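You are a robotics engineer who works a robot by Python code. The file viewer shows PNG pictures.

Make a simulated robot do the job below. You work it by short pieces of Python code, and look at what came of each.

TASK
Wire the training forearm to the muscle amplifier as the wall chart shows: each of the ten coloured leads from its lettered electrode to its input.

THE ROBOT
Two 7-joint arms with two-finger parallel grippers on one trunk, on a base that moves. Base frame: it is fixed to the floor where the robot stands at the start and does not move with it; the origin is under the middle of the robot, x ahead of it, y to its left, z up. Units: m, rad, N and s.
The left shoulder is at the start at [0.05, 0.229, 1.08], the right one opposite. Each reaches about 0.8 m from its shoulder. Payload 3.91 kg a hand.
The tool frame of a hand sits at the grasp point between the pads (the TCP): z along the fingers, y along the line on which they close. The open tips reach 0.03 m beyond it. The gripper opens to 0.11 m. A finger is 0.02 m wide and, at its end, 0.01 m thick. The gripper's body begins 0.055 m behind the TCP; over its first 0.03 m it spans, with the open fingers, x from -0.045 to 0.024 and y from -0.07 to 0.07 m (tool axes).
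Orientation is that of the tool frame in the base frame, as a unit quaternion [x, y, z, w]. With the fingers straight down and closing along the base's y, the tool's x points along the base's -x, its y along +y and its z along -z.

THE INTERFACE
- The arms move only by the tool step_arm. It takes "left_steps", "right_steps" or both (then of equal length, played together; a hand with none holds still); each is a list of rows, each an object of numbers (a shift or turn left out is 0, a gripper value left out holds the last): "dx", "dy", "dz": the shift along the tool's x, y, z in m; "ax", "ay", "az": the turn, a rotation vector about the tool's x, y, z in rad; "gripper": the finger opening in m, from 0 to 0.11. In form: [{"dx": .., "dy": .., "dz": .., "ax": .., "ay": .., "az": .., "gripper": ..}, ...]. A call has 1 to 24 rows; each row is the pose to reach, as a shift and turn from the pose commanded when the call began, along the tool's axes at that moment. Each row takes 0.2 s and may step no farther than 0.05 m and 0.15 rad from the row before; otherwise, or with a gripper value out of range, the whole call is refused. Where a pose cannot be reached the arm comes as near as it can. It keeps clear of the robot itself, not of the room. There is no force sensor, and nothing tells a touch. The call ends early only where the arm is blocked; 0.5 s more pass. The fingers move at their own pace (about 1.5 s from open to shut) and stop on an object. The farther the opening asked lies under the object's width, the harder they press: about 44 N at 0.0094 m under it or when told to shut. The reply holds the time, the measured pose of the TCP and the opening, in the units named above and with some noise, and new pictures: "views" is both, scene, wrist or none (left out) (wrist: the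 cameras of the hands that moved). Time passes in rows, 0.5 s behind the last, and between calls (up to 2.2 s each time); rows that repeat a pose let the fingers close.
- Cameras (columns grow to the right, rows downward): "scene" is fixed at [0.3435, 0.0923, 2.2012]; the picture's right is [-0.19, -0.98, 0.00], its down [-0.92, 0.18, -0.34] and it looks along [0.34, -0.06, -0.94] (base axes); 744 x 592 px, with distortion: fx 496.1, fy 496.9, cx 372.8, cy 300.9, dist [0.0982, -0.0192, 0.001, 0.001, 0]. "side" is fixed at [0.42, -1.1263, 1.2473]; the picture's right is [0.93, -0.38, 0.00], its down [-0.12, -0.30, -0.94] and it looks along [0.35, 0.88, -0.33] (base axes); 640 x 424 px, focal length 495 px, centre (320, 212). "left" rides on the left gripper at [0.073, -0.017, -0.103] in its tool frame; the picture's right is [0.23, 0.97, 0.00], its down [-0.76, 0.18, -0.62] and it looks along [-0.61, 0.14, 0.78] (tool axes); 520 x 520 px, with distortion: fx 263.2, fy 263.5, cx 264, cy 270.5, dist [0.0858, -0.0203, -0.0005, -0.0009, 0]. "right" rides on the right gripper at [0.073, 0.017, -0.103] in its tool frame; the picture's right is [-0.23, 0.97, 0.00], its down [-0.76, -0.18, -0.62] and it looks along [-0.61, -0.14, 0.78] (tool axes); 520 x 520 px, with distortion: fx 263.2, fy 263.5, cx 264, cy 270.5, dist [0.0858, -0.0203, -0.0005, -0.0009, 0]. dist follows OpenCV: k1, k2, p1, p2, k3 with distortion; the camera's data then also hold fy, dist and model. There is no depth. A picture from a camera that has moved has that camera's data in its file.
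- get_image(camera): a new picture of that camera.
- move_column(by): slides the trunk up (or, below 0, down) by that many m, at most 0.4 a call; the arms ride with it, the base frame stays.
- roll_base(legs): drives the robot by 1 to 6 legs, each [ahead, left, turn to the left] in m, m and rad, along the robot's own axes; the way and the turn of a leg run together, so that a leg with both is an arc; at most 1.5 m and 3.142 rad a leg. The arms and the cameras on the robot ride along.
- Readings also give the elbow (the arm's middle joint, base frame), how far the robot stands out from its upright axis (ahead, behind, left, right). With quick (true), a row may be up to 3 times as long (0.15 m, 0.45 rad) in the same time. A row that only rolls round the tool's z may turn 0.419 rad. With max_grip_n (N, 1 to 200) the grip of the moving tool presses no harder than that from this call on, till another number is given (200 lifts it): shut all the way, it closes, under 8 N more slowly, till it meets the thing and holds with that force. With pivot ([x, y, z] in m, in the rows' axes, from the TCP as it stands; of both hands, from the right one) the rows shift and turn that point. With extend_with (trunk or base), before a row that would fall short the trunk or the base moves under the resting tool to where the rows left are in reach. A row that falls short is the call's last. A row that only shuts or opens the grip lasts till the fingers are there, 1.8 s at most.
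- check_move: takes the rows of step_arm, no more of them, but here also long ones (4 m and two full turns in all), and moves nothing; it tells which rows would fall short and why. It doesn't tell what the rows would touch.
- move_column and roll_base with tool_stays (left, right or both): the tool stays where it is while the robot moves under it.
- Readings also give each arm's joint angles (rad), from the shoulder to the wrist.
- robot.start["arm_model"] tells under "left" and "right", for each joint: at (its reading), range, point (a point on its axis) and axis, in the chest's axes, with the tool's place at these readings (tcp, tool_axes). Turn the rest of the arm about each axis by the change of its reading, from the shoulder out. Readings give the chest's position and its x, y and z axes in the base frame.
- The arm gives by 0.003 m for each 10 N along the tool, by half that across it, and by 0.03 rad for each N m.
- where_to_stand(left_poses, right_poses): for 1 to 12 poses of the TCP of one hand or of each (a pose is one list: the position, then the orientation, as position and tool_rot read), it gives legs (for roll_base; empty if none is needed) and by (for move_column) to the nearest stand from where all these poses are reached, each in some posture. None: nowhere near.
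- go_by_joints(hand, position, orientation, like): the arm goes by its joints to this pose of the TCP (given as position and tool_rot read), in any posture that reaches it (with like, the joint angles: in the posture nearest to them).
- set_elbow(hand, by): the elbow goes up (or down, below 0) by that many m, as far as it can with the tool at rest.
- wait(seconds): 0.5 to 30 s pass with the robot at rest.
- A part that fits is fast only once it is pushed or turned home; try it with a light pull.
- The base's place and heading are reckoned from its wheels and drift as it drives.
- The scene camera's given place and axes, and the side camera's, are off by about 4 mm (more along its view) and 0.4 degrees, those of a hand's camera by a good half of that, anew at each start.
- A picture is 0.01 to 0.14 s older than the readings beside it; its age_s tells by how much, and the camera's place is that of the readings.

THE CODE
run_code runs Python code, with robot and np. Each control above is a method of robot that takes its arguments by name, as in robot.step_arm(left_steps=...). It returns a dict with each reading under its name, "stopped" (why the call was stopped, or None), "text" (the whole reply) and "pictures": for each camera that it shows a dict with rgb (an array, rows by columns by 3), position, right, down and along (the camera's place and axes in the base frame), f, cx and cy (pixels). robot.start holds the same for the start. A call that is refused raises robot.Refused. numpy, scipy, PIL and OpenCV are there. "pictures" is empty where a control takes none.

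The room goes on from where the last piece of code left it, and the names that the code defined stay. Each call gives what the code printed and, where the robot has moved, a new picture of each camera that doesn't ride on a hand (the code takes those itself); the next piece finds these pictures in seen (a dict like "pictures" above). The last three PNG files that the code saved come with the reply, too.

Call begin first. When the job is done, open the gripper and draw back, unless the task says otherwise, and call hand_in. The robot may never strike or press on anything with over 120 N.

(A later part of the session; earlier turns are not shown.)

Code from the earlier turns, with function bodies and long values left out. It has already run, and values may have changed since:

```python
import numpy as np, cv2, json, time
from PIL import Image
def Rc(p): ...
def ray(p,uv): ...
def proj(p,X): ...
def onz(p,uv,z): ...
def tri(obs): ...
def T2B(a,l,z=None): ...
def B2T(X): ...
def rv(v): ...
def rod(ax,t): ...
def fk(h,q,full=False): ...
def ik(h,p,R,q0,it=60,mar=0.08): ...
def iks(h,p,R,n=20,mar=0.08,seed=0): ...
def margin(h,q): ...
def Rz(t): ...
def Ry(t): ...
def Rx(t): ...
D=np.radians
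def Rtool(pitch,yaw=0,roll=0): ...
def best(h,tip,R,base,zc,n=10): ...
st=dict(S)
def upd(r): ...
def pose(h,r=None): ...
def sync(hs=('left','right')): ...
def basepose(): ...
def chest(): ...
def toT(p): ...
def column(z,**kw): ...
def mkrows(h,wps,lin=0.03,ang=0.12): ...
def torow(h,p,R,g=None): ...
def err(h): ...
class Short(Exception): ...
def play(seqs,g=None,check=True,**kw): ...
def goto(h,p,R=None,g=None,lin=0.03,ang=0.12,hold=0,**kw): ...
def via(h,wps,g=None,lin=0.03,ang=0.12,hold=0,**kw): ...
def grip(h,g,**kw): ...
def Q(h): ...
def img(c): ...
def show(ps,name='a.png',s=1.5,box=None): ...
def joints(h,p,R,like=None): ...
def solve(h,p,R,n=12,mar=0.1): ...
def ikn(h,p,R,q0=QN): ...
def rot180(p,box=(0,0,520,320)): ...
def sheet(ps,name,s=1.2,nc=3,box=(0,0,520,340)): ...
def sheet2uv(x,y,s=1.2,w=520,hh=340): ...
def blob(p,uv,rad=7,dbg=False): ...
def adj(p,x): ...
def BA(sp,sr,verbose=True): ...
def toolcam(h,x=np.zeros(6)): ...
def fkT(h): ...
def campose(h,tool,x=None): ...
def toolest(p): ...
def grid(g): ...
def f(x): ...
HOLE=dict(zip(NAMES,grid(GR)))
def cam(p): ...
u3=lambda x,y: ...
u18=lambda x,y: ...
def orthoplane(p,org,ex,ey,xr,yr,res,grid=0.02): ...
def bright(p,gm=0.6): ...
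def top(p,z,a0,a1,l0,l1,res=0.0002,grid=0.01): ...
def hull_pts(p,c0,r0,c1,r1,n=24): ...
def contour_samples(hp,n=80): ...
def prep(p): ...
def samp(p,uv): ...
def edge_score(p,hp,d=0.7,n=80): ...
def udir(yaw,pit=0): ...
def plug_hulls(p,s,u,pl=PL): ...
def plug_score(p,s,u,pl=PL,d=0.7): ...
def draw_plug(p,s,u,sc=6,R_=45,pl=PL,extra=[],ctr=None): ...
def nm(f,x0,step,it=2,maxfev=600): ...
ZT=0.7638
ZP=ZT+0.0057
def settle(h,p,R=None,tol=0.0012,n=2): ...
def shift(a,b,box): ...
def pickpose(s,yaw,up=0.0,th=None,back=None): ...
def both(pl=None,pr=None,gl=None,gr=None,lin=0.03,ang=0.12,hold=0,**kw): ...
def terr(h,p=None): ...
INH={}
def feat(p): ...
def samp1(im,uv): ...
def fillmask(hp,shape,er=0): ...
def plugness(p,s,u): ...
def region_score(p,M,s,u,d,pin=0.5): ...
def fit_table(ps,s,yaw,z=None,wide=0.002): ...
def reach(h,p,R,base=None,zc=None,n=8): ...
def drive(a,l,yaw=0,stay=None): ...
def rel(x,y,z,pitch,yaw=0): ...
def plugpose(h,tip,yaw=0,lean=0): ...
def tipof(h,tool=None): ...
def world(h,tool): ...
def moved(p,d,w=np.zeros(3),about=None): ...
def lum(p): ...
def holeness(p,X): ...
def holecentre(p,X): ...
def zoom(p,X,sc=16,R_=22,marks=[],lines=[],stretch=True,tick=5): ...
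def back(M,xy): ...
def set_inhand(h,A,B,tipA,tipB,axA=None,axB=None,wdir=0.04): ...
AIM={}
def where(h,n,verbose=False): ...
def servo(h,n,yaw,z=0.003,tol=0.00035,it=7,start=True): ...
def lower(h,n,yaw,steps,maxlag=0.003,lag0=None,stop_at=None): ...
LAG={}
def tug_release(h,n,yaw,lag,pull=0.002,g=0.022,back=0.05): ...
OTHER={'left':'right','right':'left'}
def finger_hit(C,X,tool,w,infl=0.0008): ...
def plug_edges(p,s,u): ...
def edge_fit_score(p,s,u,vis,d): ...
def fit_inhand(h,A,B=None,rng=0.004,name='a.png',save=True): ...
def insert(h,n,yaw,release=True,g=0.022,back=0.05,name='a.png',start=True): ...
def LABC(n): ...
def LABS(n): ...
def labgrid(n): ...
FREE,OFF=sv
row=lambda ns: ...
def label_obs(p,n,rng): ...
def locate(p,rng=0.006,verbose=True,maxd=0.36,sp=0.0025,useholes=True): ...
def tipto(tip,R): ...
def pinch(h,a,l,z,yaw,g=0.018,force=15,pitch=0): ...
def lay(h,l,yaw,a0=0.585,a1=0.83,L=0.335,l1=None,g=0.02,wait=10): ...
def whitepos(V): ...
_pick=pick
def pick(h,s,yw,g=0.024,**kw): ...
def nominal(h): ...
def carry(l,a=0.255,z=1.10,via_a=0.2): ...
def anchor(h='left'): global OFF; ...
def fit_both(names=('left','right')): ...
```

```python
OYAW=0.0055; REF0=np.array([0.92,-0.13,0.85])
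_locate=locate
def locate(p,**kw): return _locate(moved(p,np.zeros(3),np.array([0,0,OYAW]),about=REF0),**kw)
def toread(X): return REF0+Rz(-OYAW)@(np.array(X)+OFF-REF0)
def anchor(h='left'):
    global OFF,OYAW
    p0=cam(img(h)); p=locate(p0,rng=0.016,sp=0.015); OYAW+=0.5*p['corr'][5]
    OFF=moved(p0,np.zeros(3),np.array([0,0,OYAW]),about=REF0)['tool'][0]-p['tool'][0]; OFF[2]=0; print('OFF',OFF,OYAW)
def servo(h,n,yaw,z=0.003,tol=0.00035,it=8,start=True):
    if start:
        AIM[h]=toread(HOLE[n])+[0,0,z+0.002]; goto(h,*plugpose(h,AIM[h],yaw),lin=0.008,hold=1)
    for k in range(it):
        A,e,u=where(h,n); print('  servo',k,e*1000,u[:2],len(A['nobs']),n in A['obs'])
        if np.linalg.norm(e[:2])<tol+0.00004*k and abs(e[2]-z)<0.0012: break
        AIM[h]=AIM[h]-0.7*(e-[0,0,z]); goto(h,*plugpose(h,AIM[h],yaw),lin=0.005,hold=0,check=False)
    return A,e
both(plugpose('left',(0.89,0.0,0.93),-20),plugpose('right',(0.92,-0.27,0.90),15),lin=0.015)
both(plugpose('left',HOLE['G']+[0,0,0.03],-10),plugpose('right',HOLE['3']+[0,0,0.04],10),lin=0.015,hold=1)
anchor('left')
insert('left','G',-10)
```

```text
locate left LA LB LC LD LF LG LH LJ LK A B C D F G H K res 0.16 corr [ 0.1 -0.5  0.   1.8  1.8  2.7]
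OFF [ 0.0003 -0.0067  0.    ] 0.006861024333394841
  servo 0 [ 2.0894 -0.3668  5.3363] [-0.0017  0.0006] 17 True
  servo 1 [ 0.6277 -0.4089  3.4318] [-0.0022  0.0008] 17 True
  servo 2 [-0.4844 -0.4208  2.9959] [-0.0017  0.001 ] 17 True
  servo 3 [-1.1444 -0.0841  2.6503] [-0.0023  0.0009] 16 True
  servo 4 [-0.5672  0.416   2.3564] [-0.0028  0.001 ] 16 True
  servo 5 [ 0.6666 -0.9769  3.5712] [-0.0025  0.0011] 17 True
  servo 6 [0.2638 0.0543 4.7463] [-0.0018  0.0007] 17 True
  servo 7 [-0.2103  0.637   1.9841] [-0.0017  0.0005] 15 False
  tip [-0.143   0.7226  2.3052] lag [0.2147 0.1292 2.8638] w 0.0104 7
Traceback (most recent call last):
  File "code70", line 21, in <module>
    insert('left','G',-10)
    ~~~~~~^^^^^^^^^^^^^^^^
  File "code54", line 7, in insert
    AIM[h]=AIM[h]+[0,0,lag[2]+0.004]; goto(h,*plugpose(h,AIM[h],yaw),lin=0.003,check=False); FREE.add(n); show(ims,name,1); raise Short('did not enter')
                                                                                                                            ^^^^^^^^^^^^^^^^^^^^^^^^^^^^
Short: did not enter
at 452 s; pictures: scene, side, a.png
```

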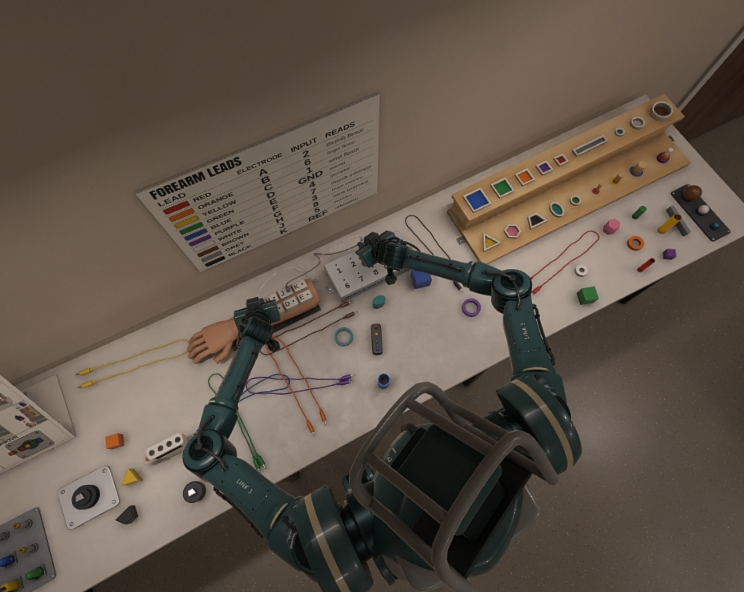

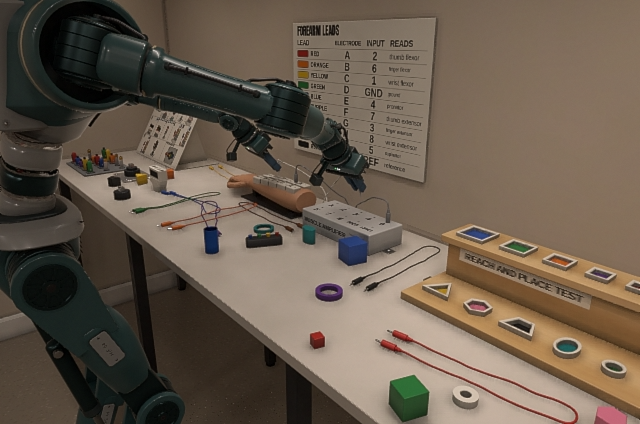

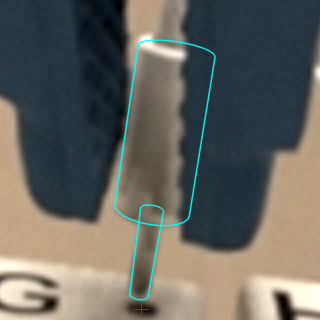

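```python
def step(h,n,yaw,aim,lin=0.003):
    AIM[h]=np.array(aim,float); goto(h,*plugpose(h,AIM[h],yaw),lin=lin,check=False)
    A,e,u=where(h,n); return A,e,e+HOLE[n]-AIM[h]-LAG[h]
def thumb(h,n,A):
    s,u=world(h,A['tool']); return zoom(A,s-u*0.008,sc=4,R_=40,marks=[proj(A,HOLE[n])],lines=plug_hulls(A,s,u)[:2],tick=1000)[0]
def insert(h,n,yaw,release=True,g=0.022,back=0.05,name='a.png',bias=(0,0)):
    H=HOLE[n]+[bias[0],bias[1],0]; ims=[]
    AIM[h]=toread(H)+[0,0,0.006]; goto(h,*plugpose(h,AIM[h],yaw),lin=0.008,hold=1)
    A,e,u=where(h,n); Ls=[e+HOLE[n]-AIM[h]]; LAG[h]=Ls[0]
    for z in(0.005,0.0042,0.0035,0.003):
        A,e,lag=step(h,n,yaw,H-LAG[h]+[0,0,z]); Ls.append(lag+LAG[h]); LAG[h]=np.mean(Ls[1:],0)*0.85+Ls[0]*0.15 if len(Ls)>2 else np.mean(Ls,0)
        print('  hover',e*1000,len(A['nobs']))
    ims.append(thumb(h,n,A)); FREE.discard(n); ok=False
    for attempt in range(3):
        for z in(0.001,-0.001,-0.0028,-0.0045):
            A,e,lag=step(h,n,yaw,H-LAG[h]+[0,0,z]); print('  down',e*1000,'lag',lag*1000)
            if lag[2]>0.0026 and z<-0.002: break
        ims.append(thumb(h,n,A))
        if e[2]<-0.002: ok=True; break
        A,e,lag=step(h,n,yaw,H-LAG[h]+[0,0,0.003]); LAG[h]=LAG[h]+0.4*lag
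    if not ok: FREE.add(n); show(ims,name,1); raise Short('did not enter')
    base=HOLE[n]+np.r_[e[:2],0]-LAG[h]; z=-0.0045
    for k in range(16):
        z0=e[2]; z-=0.003 if k<3 else 0.0015
        A,e,lag=step(h,n,yaw,base+[0,0,z]); print('  push %.1f lag %.1f  side %.1f %.1f'%(e[2]*1000,lag[2]*1000,e[0]*1000,e[1]*1000))
        if e[2]<-0.013 and z0-e[2]<0.0003 and lag[2]>0.0045: break
        if lag[2]>0.0095 or e[2]<-0.016: break
    ims.append(thumb(h,n,A))
    if e[2]>-0.013 or e[2]<-0.0155:
        step(h,n,yaw,base+[0,0,e[2]-0.002]); show(ims,name,1); raise Short('not home')
    if release:
        tug_release(h,n,yaw,lag,g=g,back=back)
        A=locate(cam(img(h)),verbose=False); s=HOLE[n]; u=np.array([0,0,-1.])
        ims.append(cv2.resize(zoom(A,s-u*0.008,sc=5,R_=32,lines=plug_hulls(A,s,u)[:1],tick=1000)[0],(320,320)))
    show(ims,name,1.2)
insert('left','G',-10)
```

```text
hover [0.3787 0.0085 4.8613] 17
  hover [0.2541 0.018  3.386 ] 17
  hover [-0.0072 -0.5208  3.0127] 17
  hover [ 0.4531 -0.0003  1.9179] 16
  down [ 0.9907 -0.5883  1.9195] lag [ 0.9907 -0.5883  0.9195]
  down [ 0.3855 -0.2246 -1.5146] lag [ 0.3855 -0.2246 -0.5146]
  down [ 0.1214 -0.0938 -2.2096] lag [ 0.1214 -0.0938  0.5904]
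  down [ 0.0509 -0.109  -3.4576] lag [ 0.0509 -0.109   1.0424]
  push -6.3 lag 1.2  side 0.1 -0.1
  push -7.6 lag 2.9  side 0.1 -0.1
  push -8.8 lag 4.7  side 0.1 -0.1
  push -9.5 lag 5.5  side 0.1 -0.1
  push -9.6 lag 6.9  side 0.1 -0.1
  push -13.0 lag 5.0  side 0.1 -0.1
  push -13.7 lag 5.8  side 0.1 -0.1
  push -14.2 lag 6.8  side 0.1 -0.1
  push -14.1 lag 8.4  side 0.1 -0.1
  pulled: tip [  0.0261  -0.1348 -14.1495] lag [-0.0247 -0.0258 -2.0021]
at 464 s; pictures: scene, side, a.png
```

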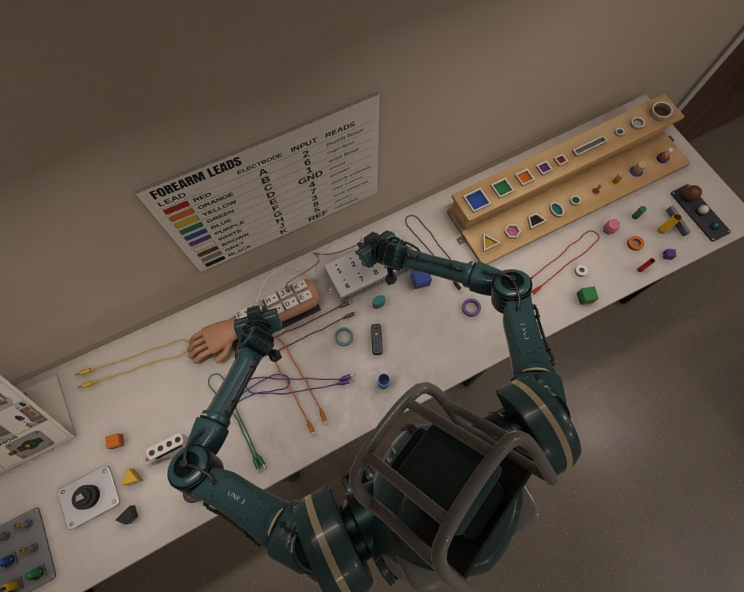

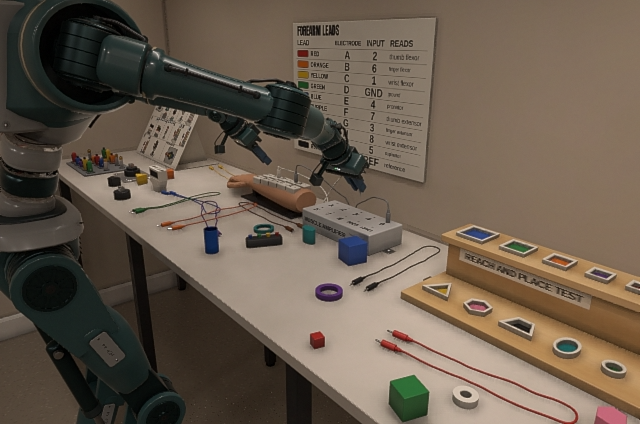

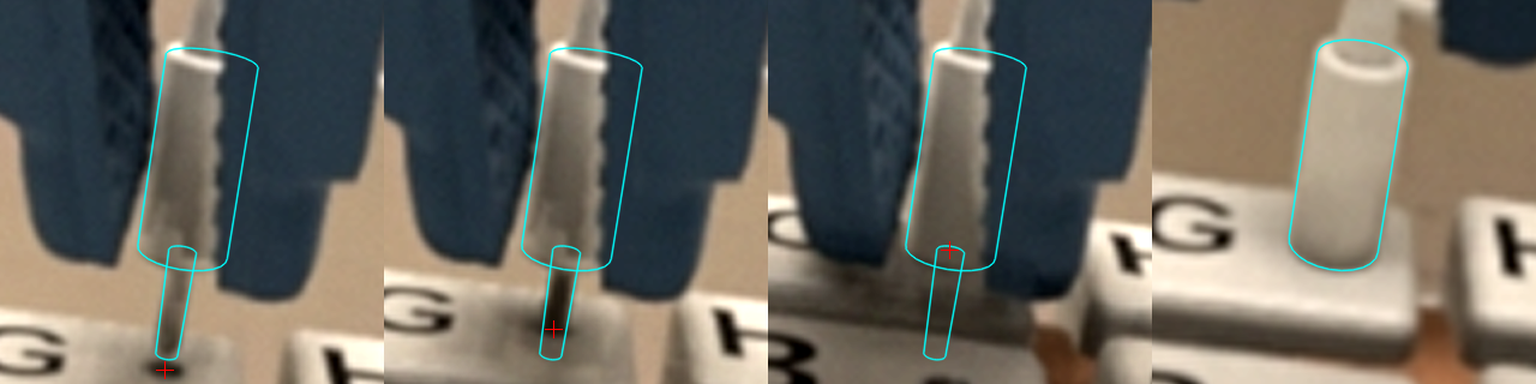

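```python
goto('left',(0.80,0.08,0.97),Rtool(30,-10))
goto('right',*plugpose('right',(0.99,-0.35,0.89),5),lin=0.015)
goto('right',*plugpose('right',HOLE['3']+[0,0,0.03],10),lin=0.012,hold=1)
anchor('right')
insert('right','3',10)
both(((0.72,0.08,1.0),Rtool(10,0)),((0.72,-0.34,1.0),Rtool(15,0)),gl=0.11,gr=0.11)
show([rot180(img('left')),rot180(img('right'))],'b.png',1.7)
```

```text
locate right L1 L2 L3 L4 1 2 3 4 7 8 REF res 0.31 corr [ 0.3 -0.2 -0.2  1.6 -0.8 -4.2]
OFF [-0.0004 -0.006   0.    ] 0.004765162782224587
  hover [0.3973 0.5321 5.2988] 12
  hover [-0.4695 -0.1235  4.3437] 13
  hover [-0.7803  0.0569  3.2143] 13
  hover [-1.5527  0.5417  2.2792] 14
  down [-1.1752 -1.2049  1.1363] lag [-1.1752 -1.2049  0.1363]
  down [-1.5081 -1.4726 -0.591 ] lag [-1.5081 -1.4726  0.409 ]
  down [-1.1145 -0.4654 -1.1638] lag [-1.1145 -0.4654  1.6362]
  down [-1.1081 -0.5234 -1.3056] lag [-1.1081 -0.5234  3.1944]
  down [-1.0043 -0.2415  1.4557] lag [-1.0043 -0.2415  0.4557]
  down [-0.8214 -0.3933  0.7504] lag [-0.8214 -0.3933  1.7504]
  down [-0.8155 -0.2405 -1.5063] lag [-0.8155 -0.2405  1.2937]
  down [-0.7327 -0.1871 -1.781 ] lag [-0.7327 -0.1871  2.719 ]
  down [-0.9409 -0.2059  1.6992] lag [-0.9409 -0.2059  0.6992]
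  down [-0.948  -0.2072 -0.0086] lag [-0.948  -0.2072  0.9914]
  down [-0.0376 -0.4008 -1.9833] lag [-0.0376 -0.4008  0.8167]
  down [ 0.3424 -0.0797 -3.543 ] lag [ 0.3424 -0.0797  0.957 ]
  push -5.9 lag 1.6  side 0.4 -0.1
  push -8.0 lag 2.5  side 0.4 -0.1
  push -9.2 lag 4.3  side 0.4 -0.1
  push -9.6 lag 5.4  side 0.4 -0.1
  push -9.9 lag 6.6  side 0.4 -0.1
  push -10.4 lag 7.6  side 0.4 -0.1
  push -13.4 lag 6.1  side 0.4 -0.0
  push -14.0 lag 7.0  side 0.5 -0.0
  push -14.5 lag 8.0  side 0.5 -0.0
  push -14.5 lag 9.5  side 0.5 -0.0
  pulled: tip [  0.4527  -0.0373 -14.5449] lag [ 0.1103  0.0424 -2.0276]
at 489 s; pictures: scene, side, b.png
```

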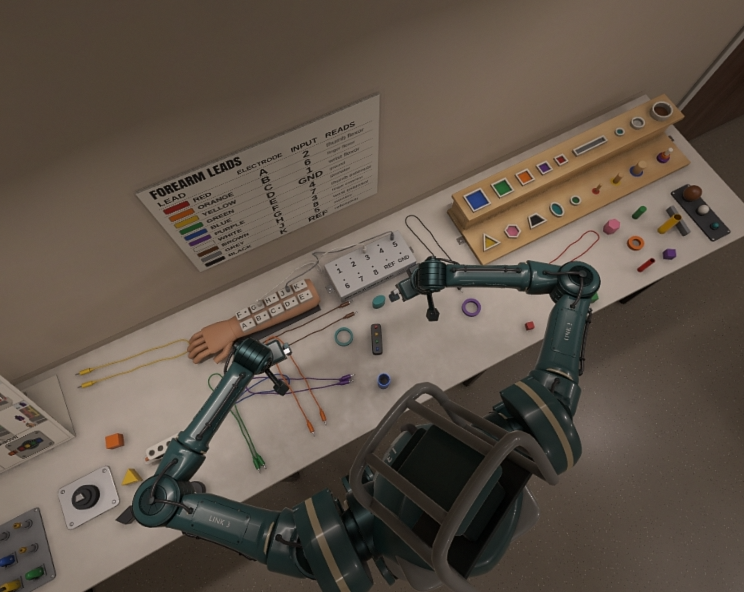

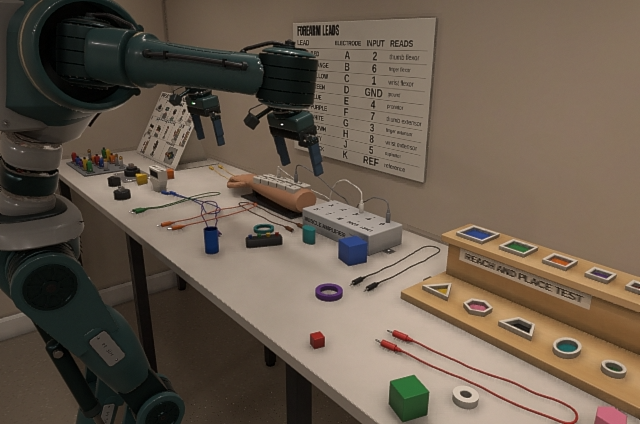

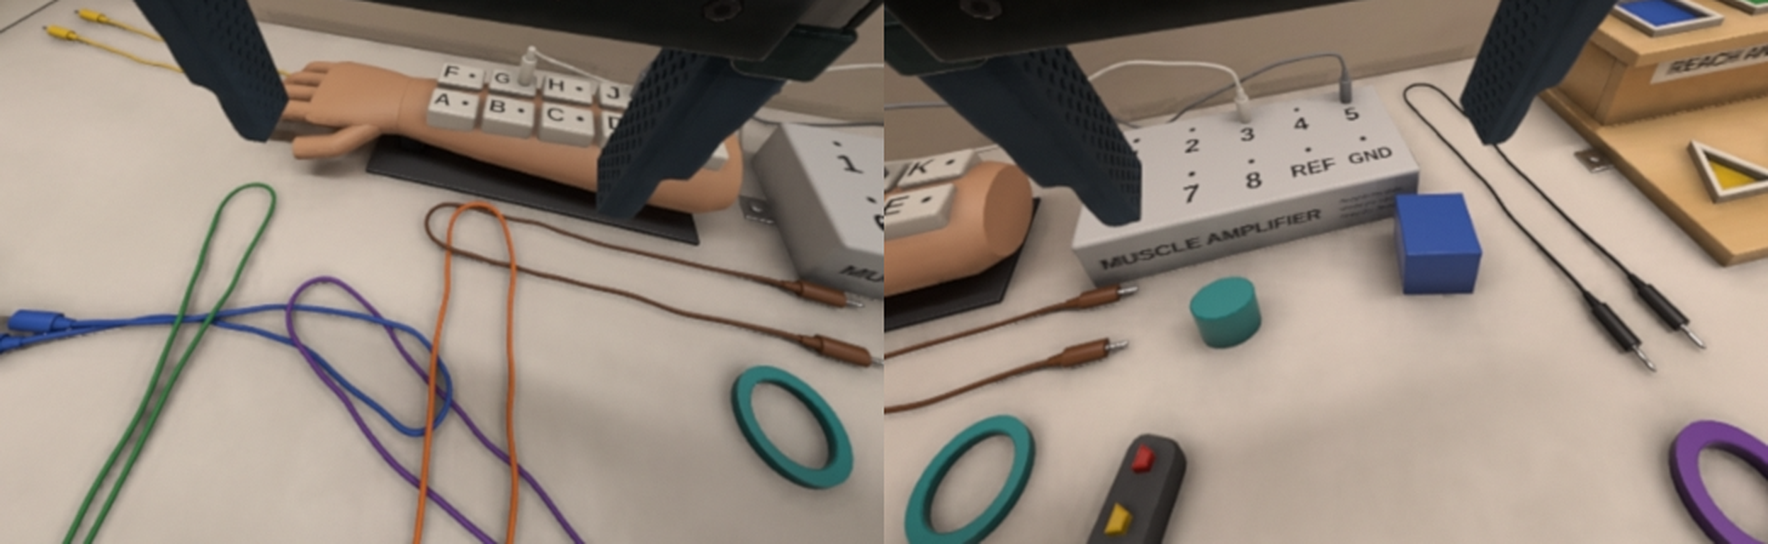

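```python
goto('left',(0.80,0.07,0.85),Rtool(0,-15),g=0.11,hold=1); V1=cam(img('left'))
goto('left',(0.80,0.07,0.90),Rtool(0,-15))
show([top(V1,ZT+0.003,0.76,0.87,-0.04,0.16,res=0.00015)],'a.png',1)
```

```text
at 492 s; pictures: scene, side, a.png
```

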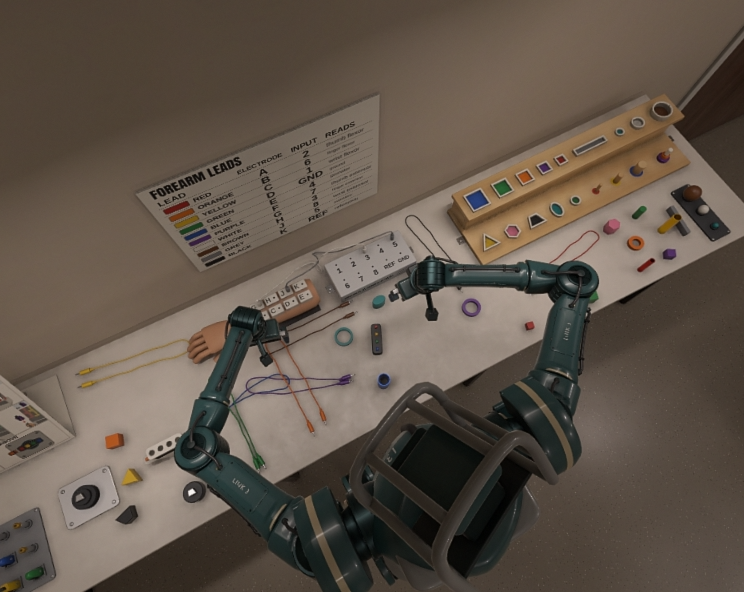

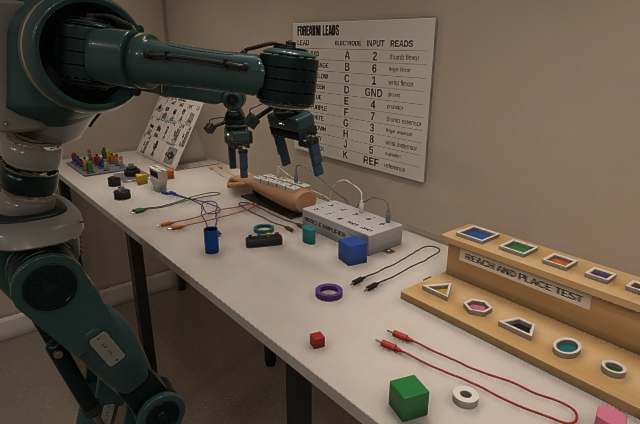

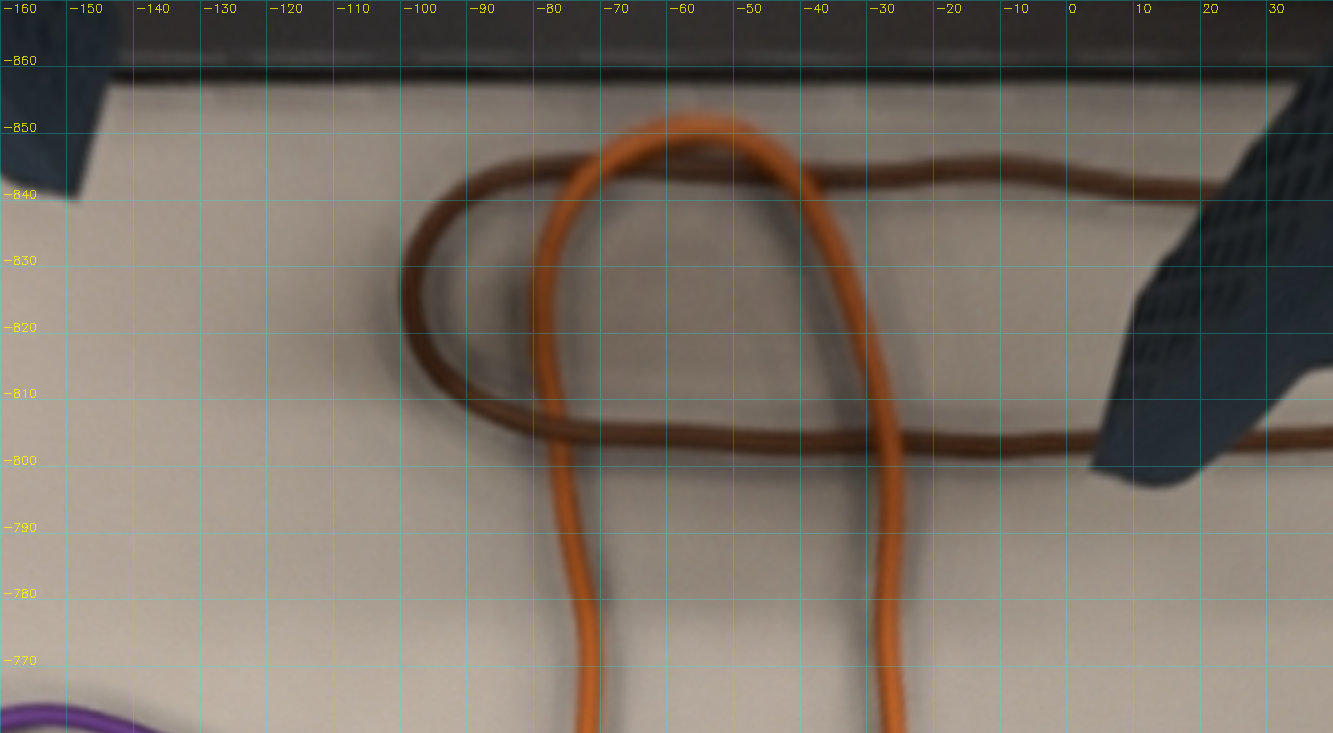

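```python
Rg,p=pinch('left',0.826,0.1,ZT-0.0003,0,g=0.013); show([rot180(p)],'b.png',2)
goto('right',(0.70,-0.13,0.93),Rtool(20,50),g=0.11,hold=1)
W=[]
for tip in [(0.822,0.13,0.80),(0.825,0.19,0.88),(0.825,0.19,0.96),(0.82,0.15,1.03)]:
    goto('left',tipto(tip,Rg),lin=0.01,hold=1); W.append(img('right')); print(st['left_width'])
sheet(W,'a.png',1.7,nc=2,box=(0,0,520,310))
```

```text
err [-0.0735  0.4092  1.5   ]
width 0.0029
0.0029
0.0029
0.0029
0.0029
at 507 s; pictures: scene, side, b.png, a.png
```

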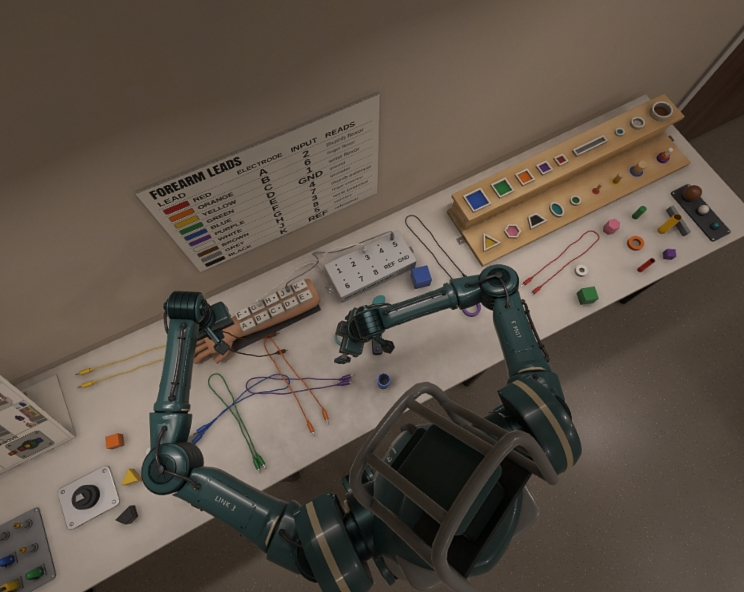

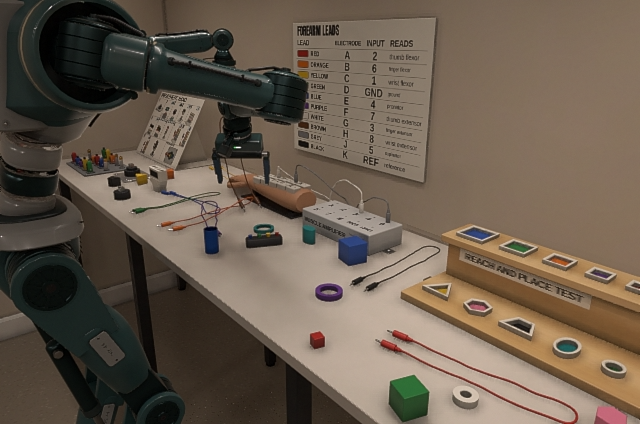

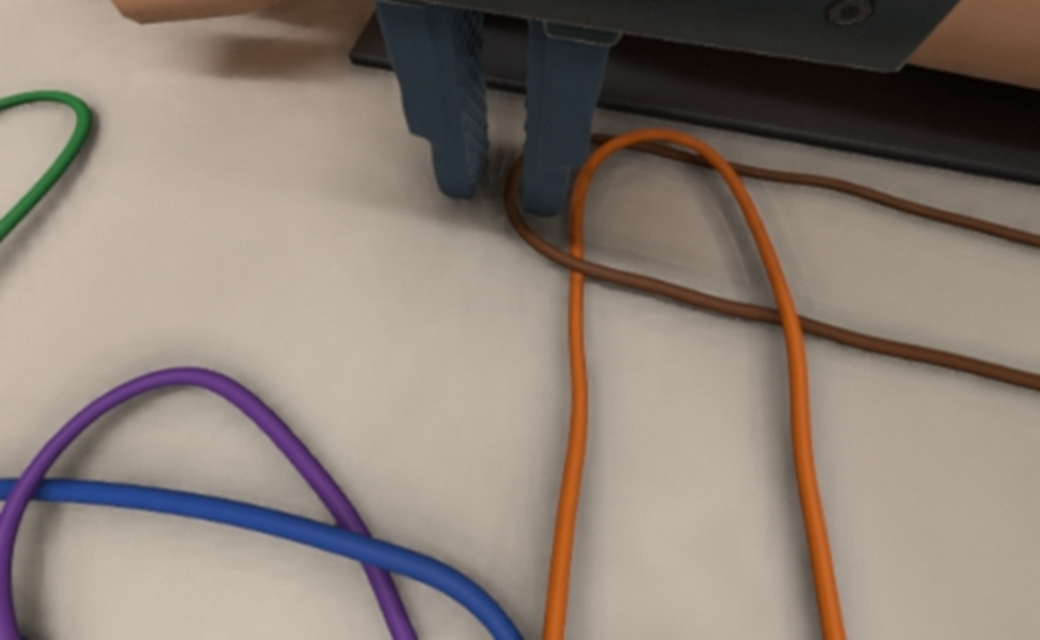

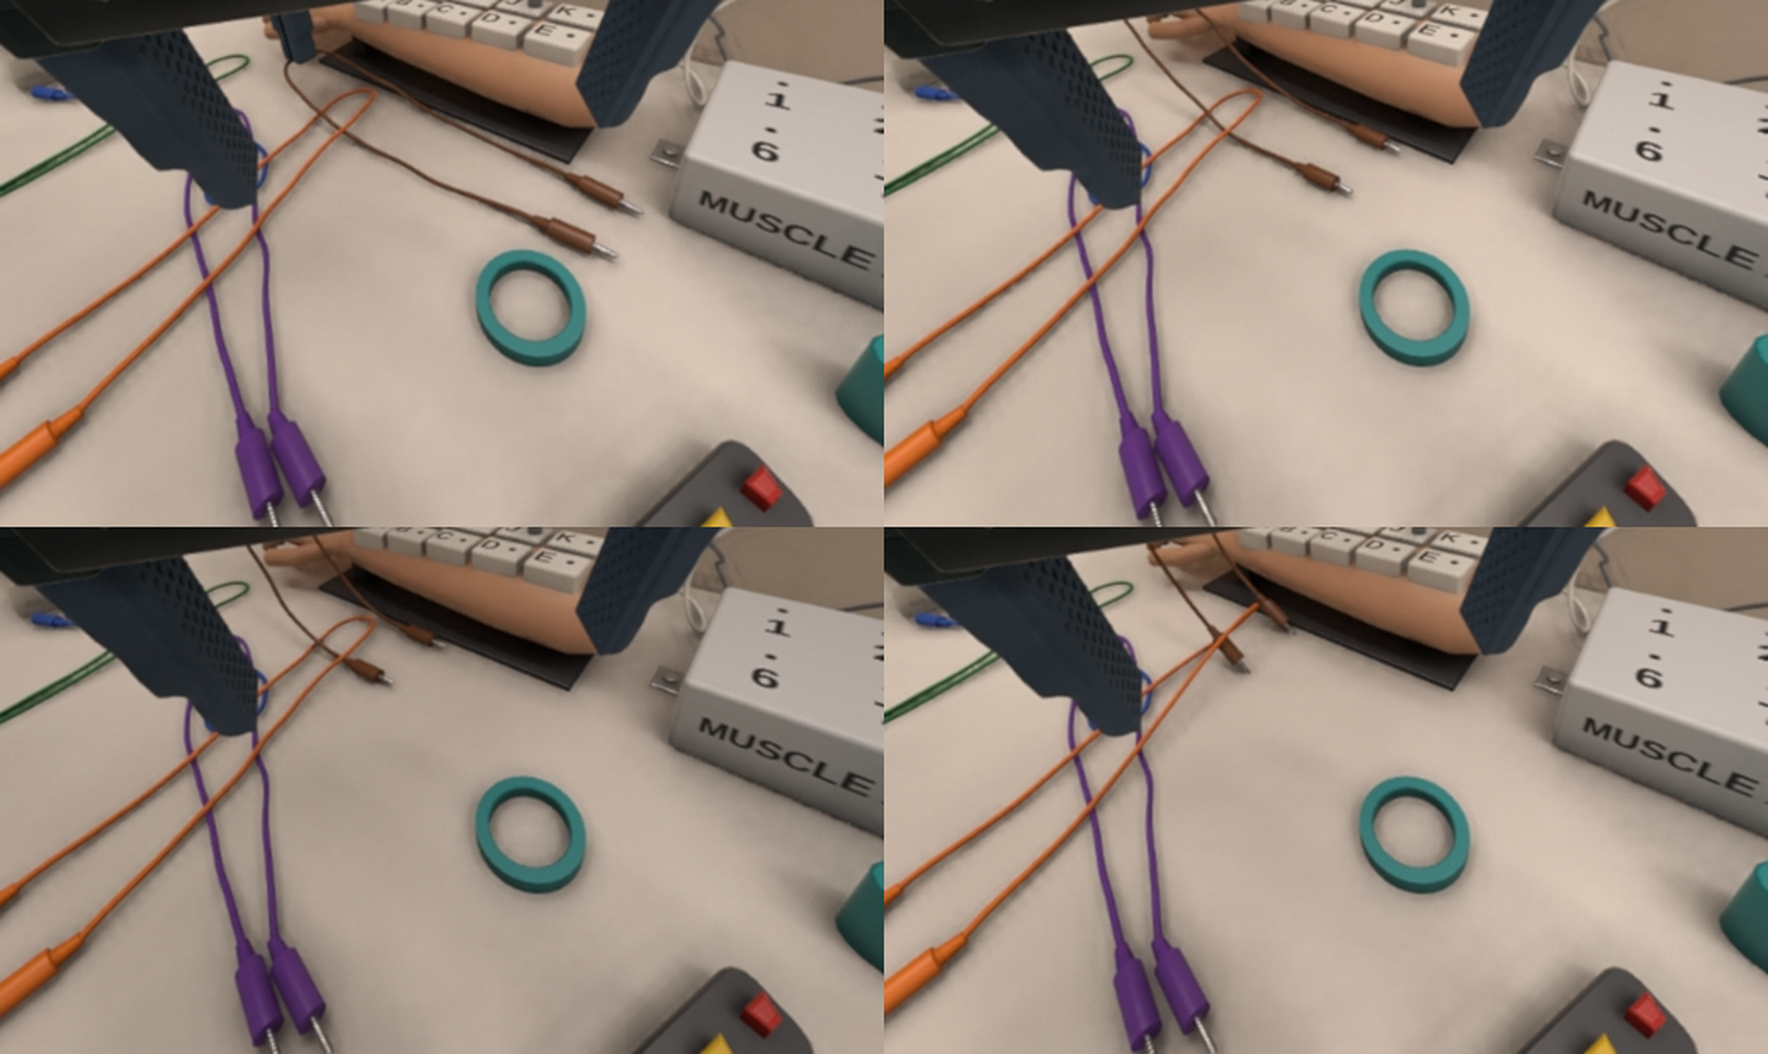

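```python
W=[]
for tip in [(0.80,0.11,1.075),(0.78,0.10,1.125)]:
    goto('left',tipto(tip,Rg),lin=0.008,hold=2); W.append(img('right')); print(st['left_width'])
sheet(W,'a.png',3,nc=2,box=(180,130,460,320))
```

```text
0.0028
0.0028
at 511 s; pictures: scene, side, a.png
```

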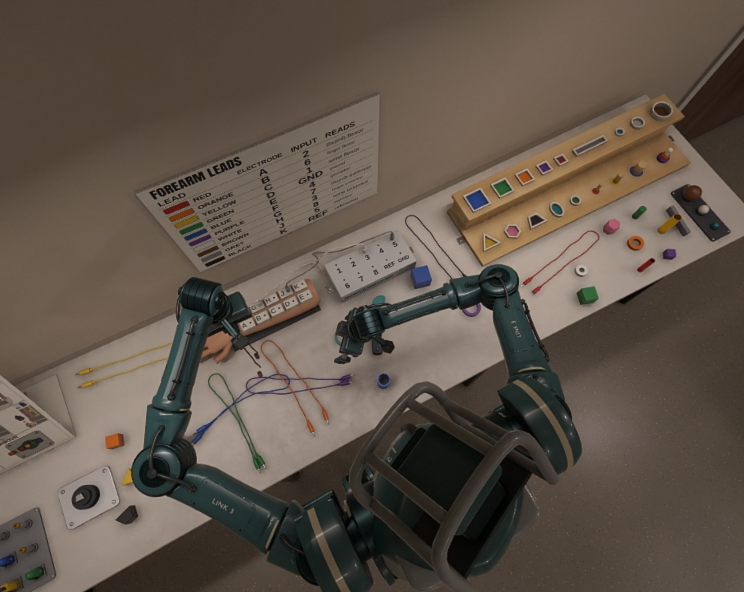

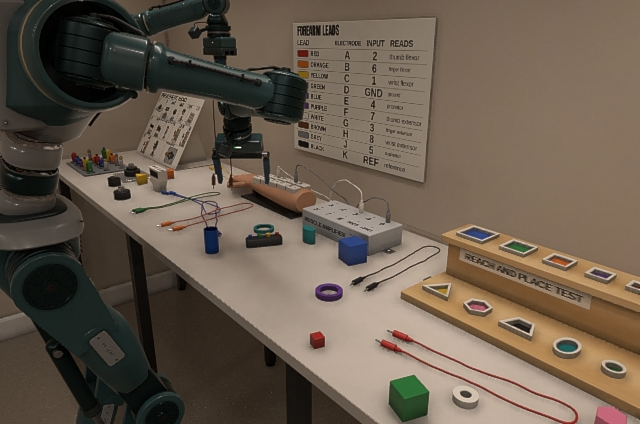

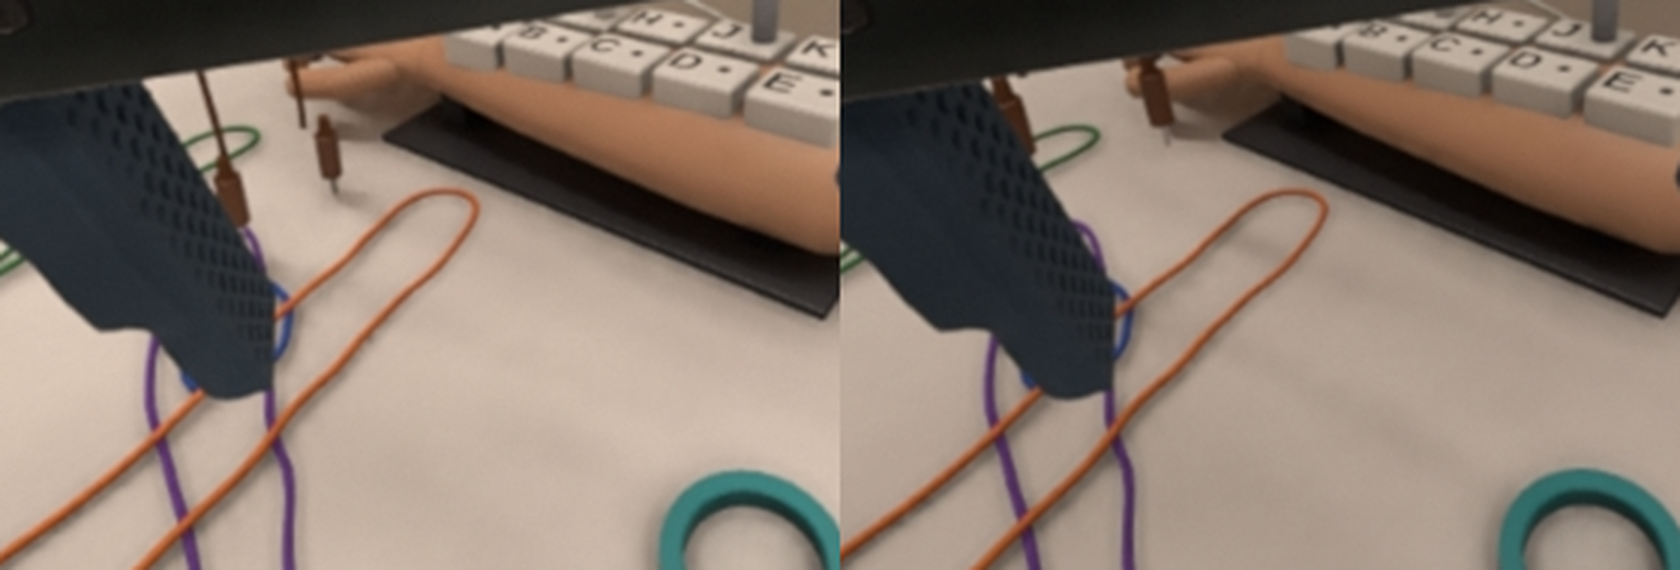

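```python
goto('right',(0.62,-0.3,1.0),Rtool(0,10))
lay('left',0.14,-75,a0=0.575,a1=0.825,L=0.315)
both(((0.62,0.1,1.0),Rtool(-15,0)),((0.62,-0.34,1.0),Rtool(-15,0)),gl=0.11)
drive(0.205,-0.13,0); drive(0.205,0.14,0)
def look(h,a,l,z=0.92,yaw=None,res=0.0003,name='a.png',da=(-0.16,0.14),dl=0.18):
    yaw=(-10 if h=='left' else 10) if yaw is None else yaw
    goto(h,(a,l,z),Rtool(-15,yaw),g=0.11,hold=1); V=cam(img(h))
    show([top(V,ZP,a+da[0],a+da[1],l-dl,l+dl,res=res,grid=0.02)],name,1); return V
V1=look('left',0.62,0.15)
```

```text
base [ 0.2036 -0.134   0.0083] 1.224
base [0.2046 0.1521 0.0003] 1.2228
at 544 s; pictures: scene, side, a.png
```

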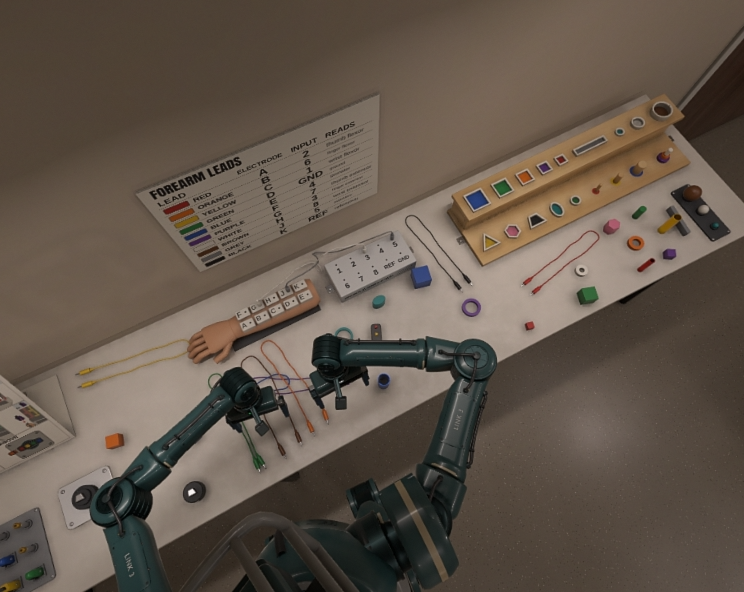

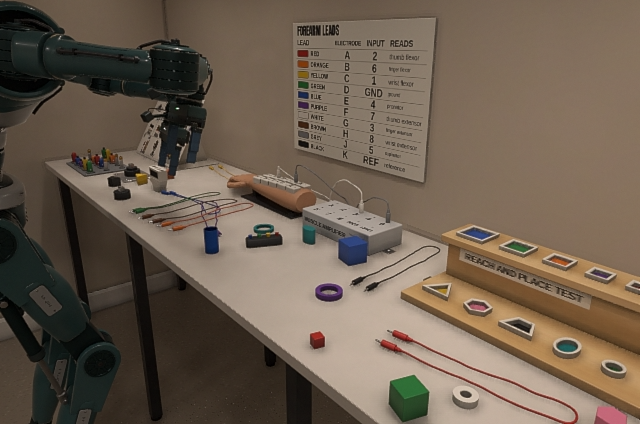

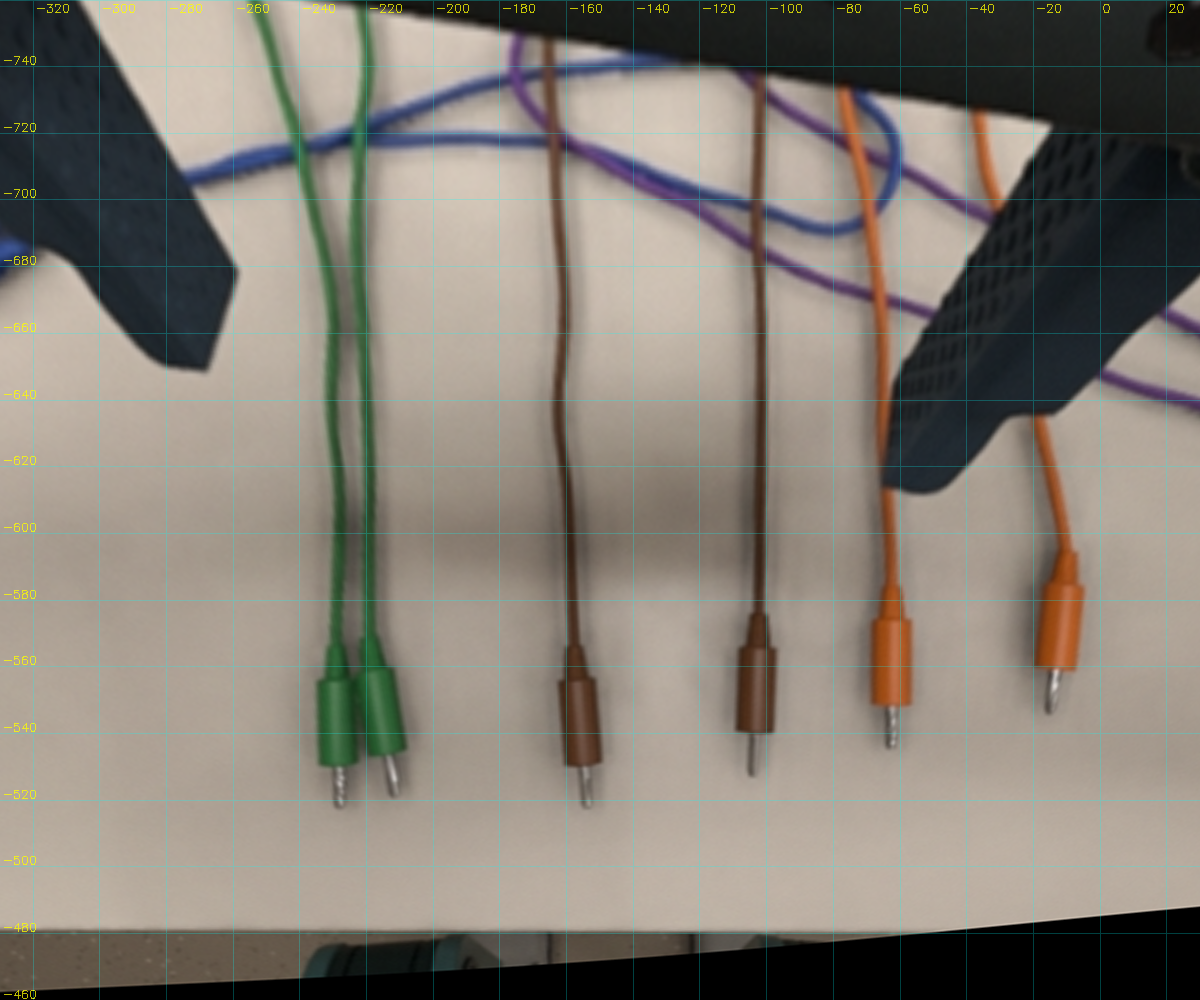

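```python
BACK=0.016
goto('right',(0.60,-0.17,1.0),Rtool(-15,0))
v=pick('left',(0.531,0.155),D(183))
via('left',[((0.62,0.2,0.87),Rtool(-35,0)),((0.74,0.33,0.93),Rtool(0,0))],lin=0.02)
goto('right',(0.58,0.10,0.87),Rtool(-25,10),g=0.08,hold=1); V1=cam(img('right'))
show([top(V1,ZP,0.48,0.66,0.0,0.25,res=0.00025,grid=0.01)],'b.png',1)
```

```text
fit1 [0.5298 0.1548 0.7695] 184.48886555150924 1.3690903186798096
fit2 [0.532  0.1541 0.7695] 186.00507704083284 1.3769904375076294 e [0.0013 0.0007 0.0009]
  up -0.0018 err [-0.3163  1.9144  1.4546] [ 0.4125 -3.7298]
width 0.0106 0.0106 in hand (array([0.0047, 0.    , 0.0356]), array([ 0.6428, -0.    ,  0.766 ]))
at 563 s; pictures: scene, side, a.png, b.png
```

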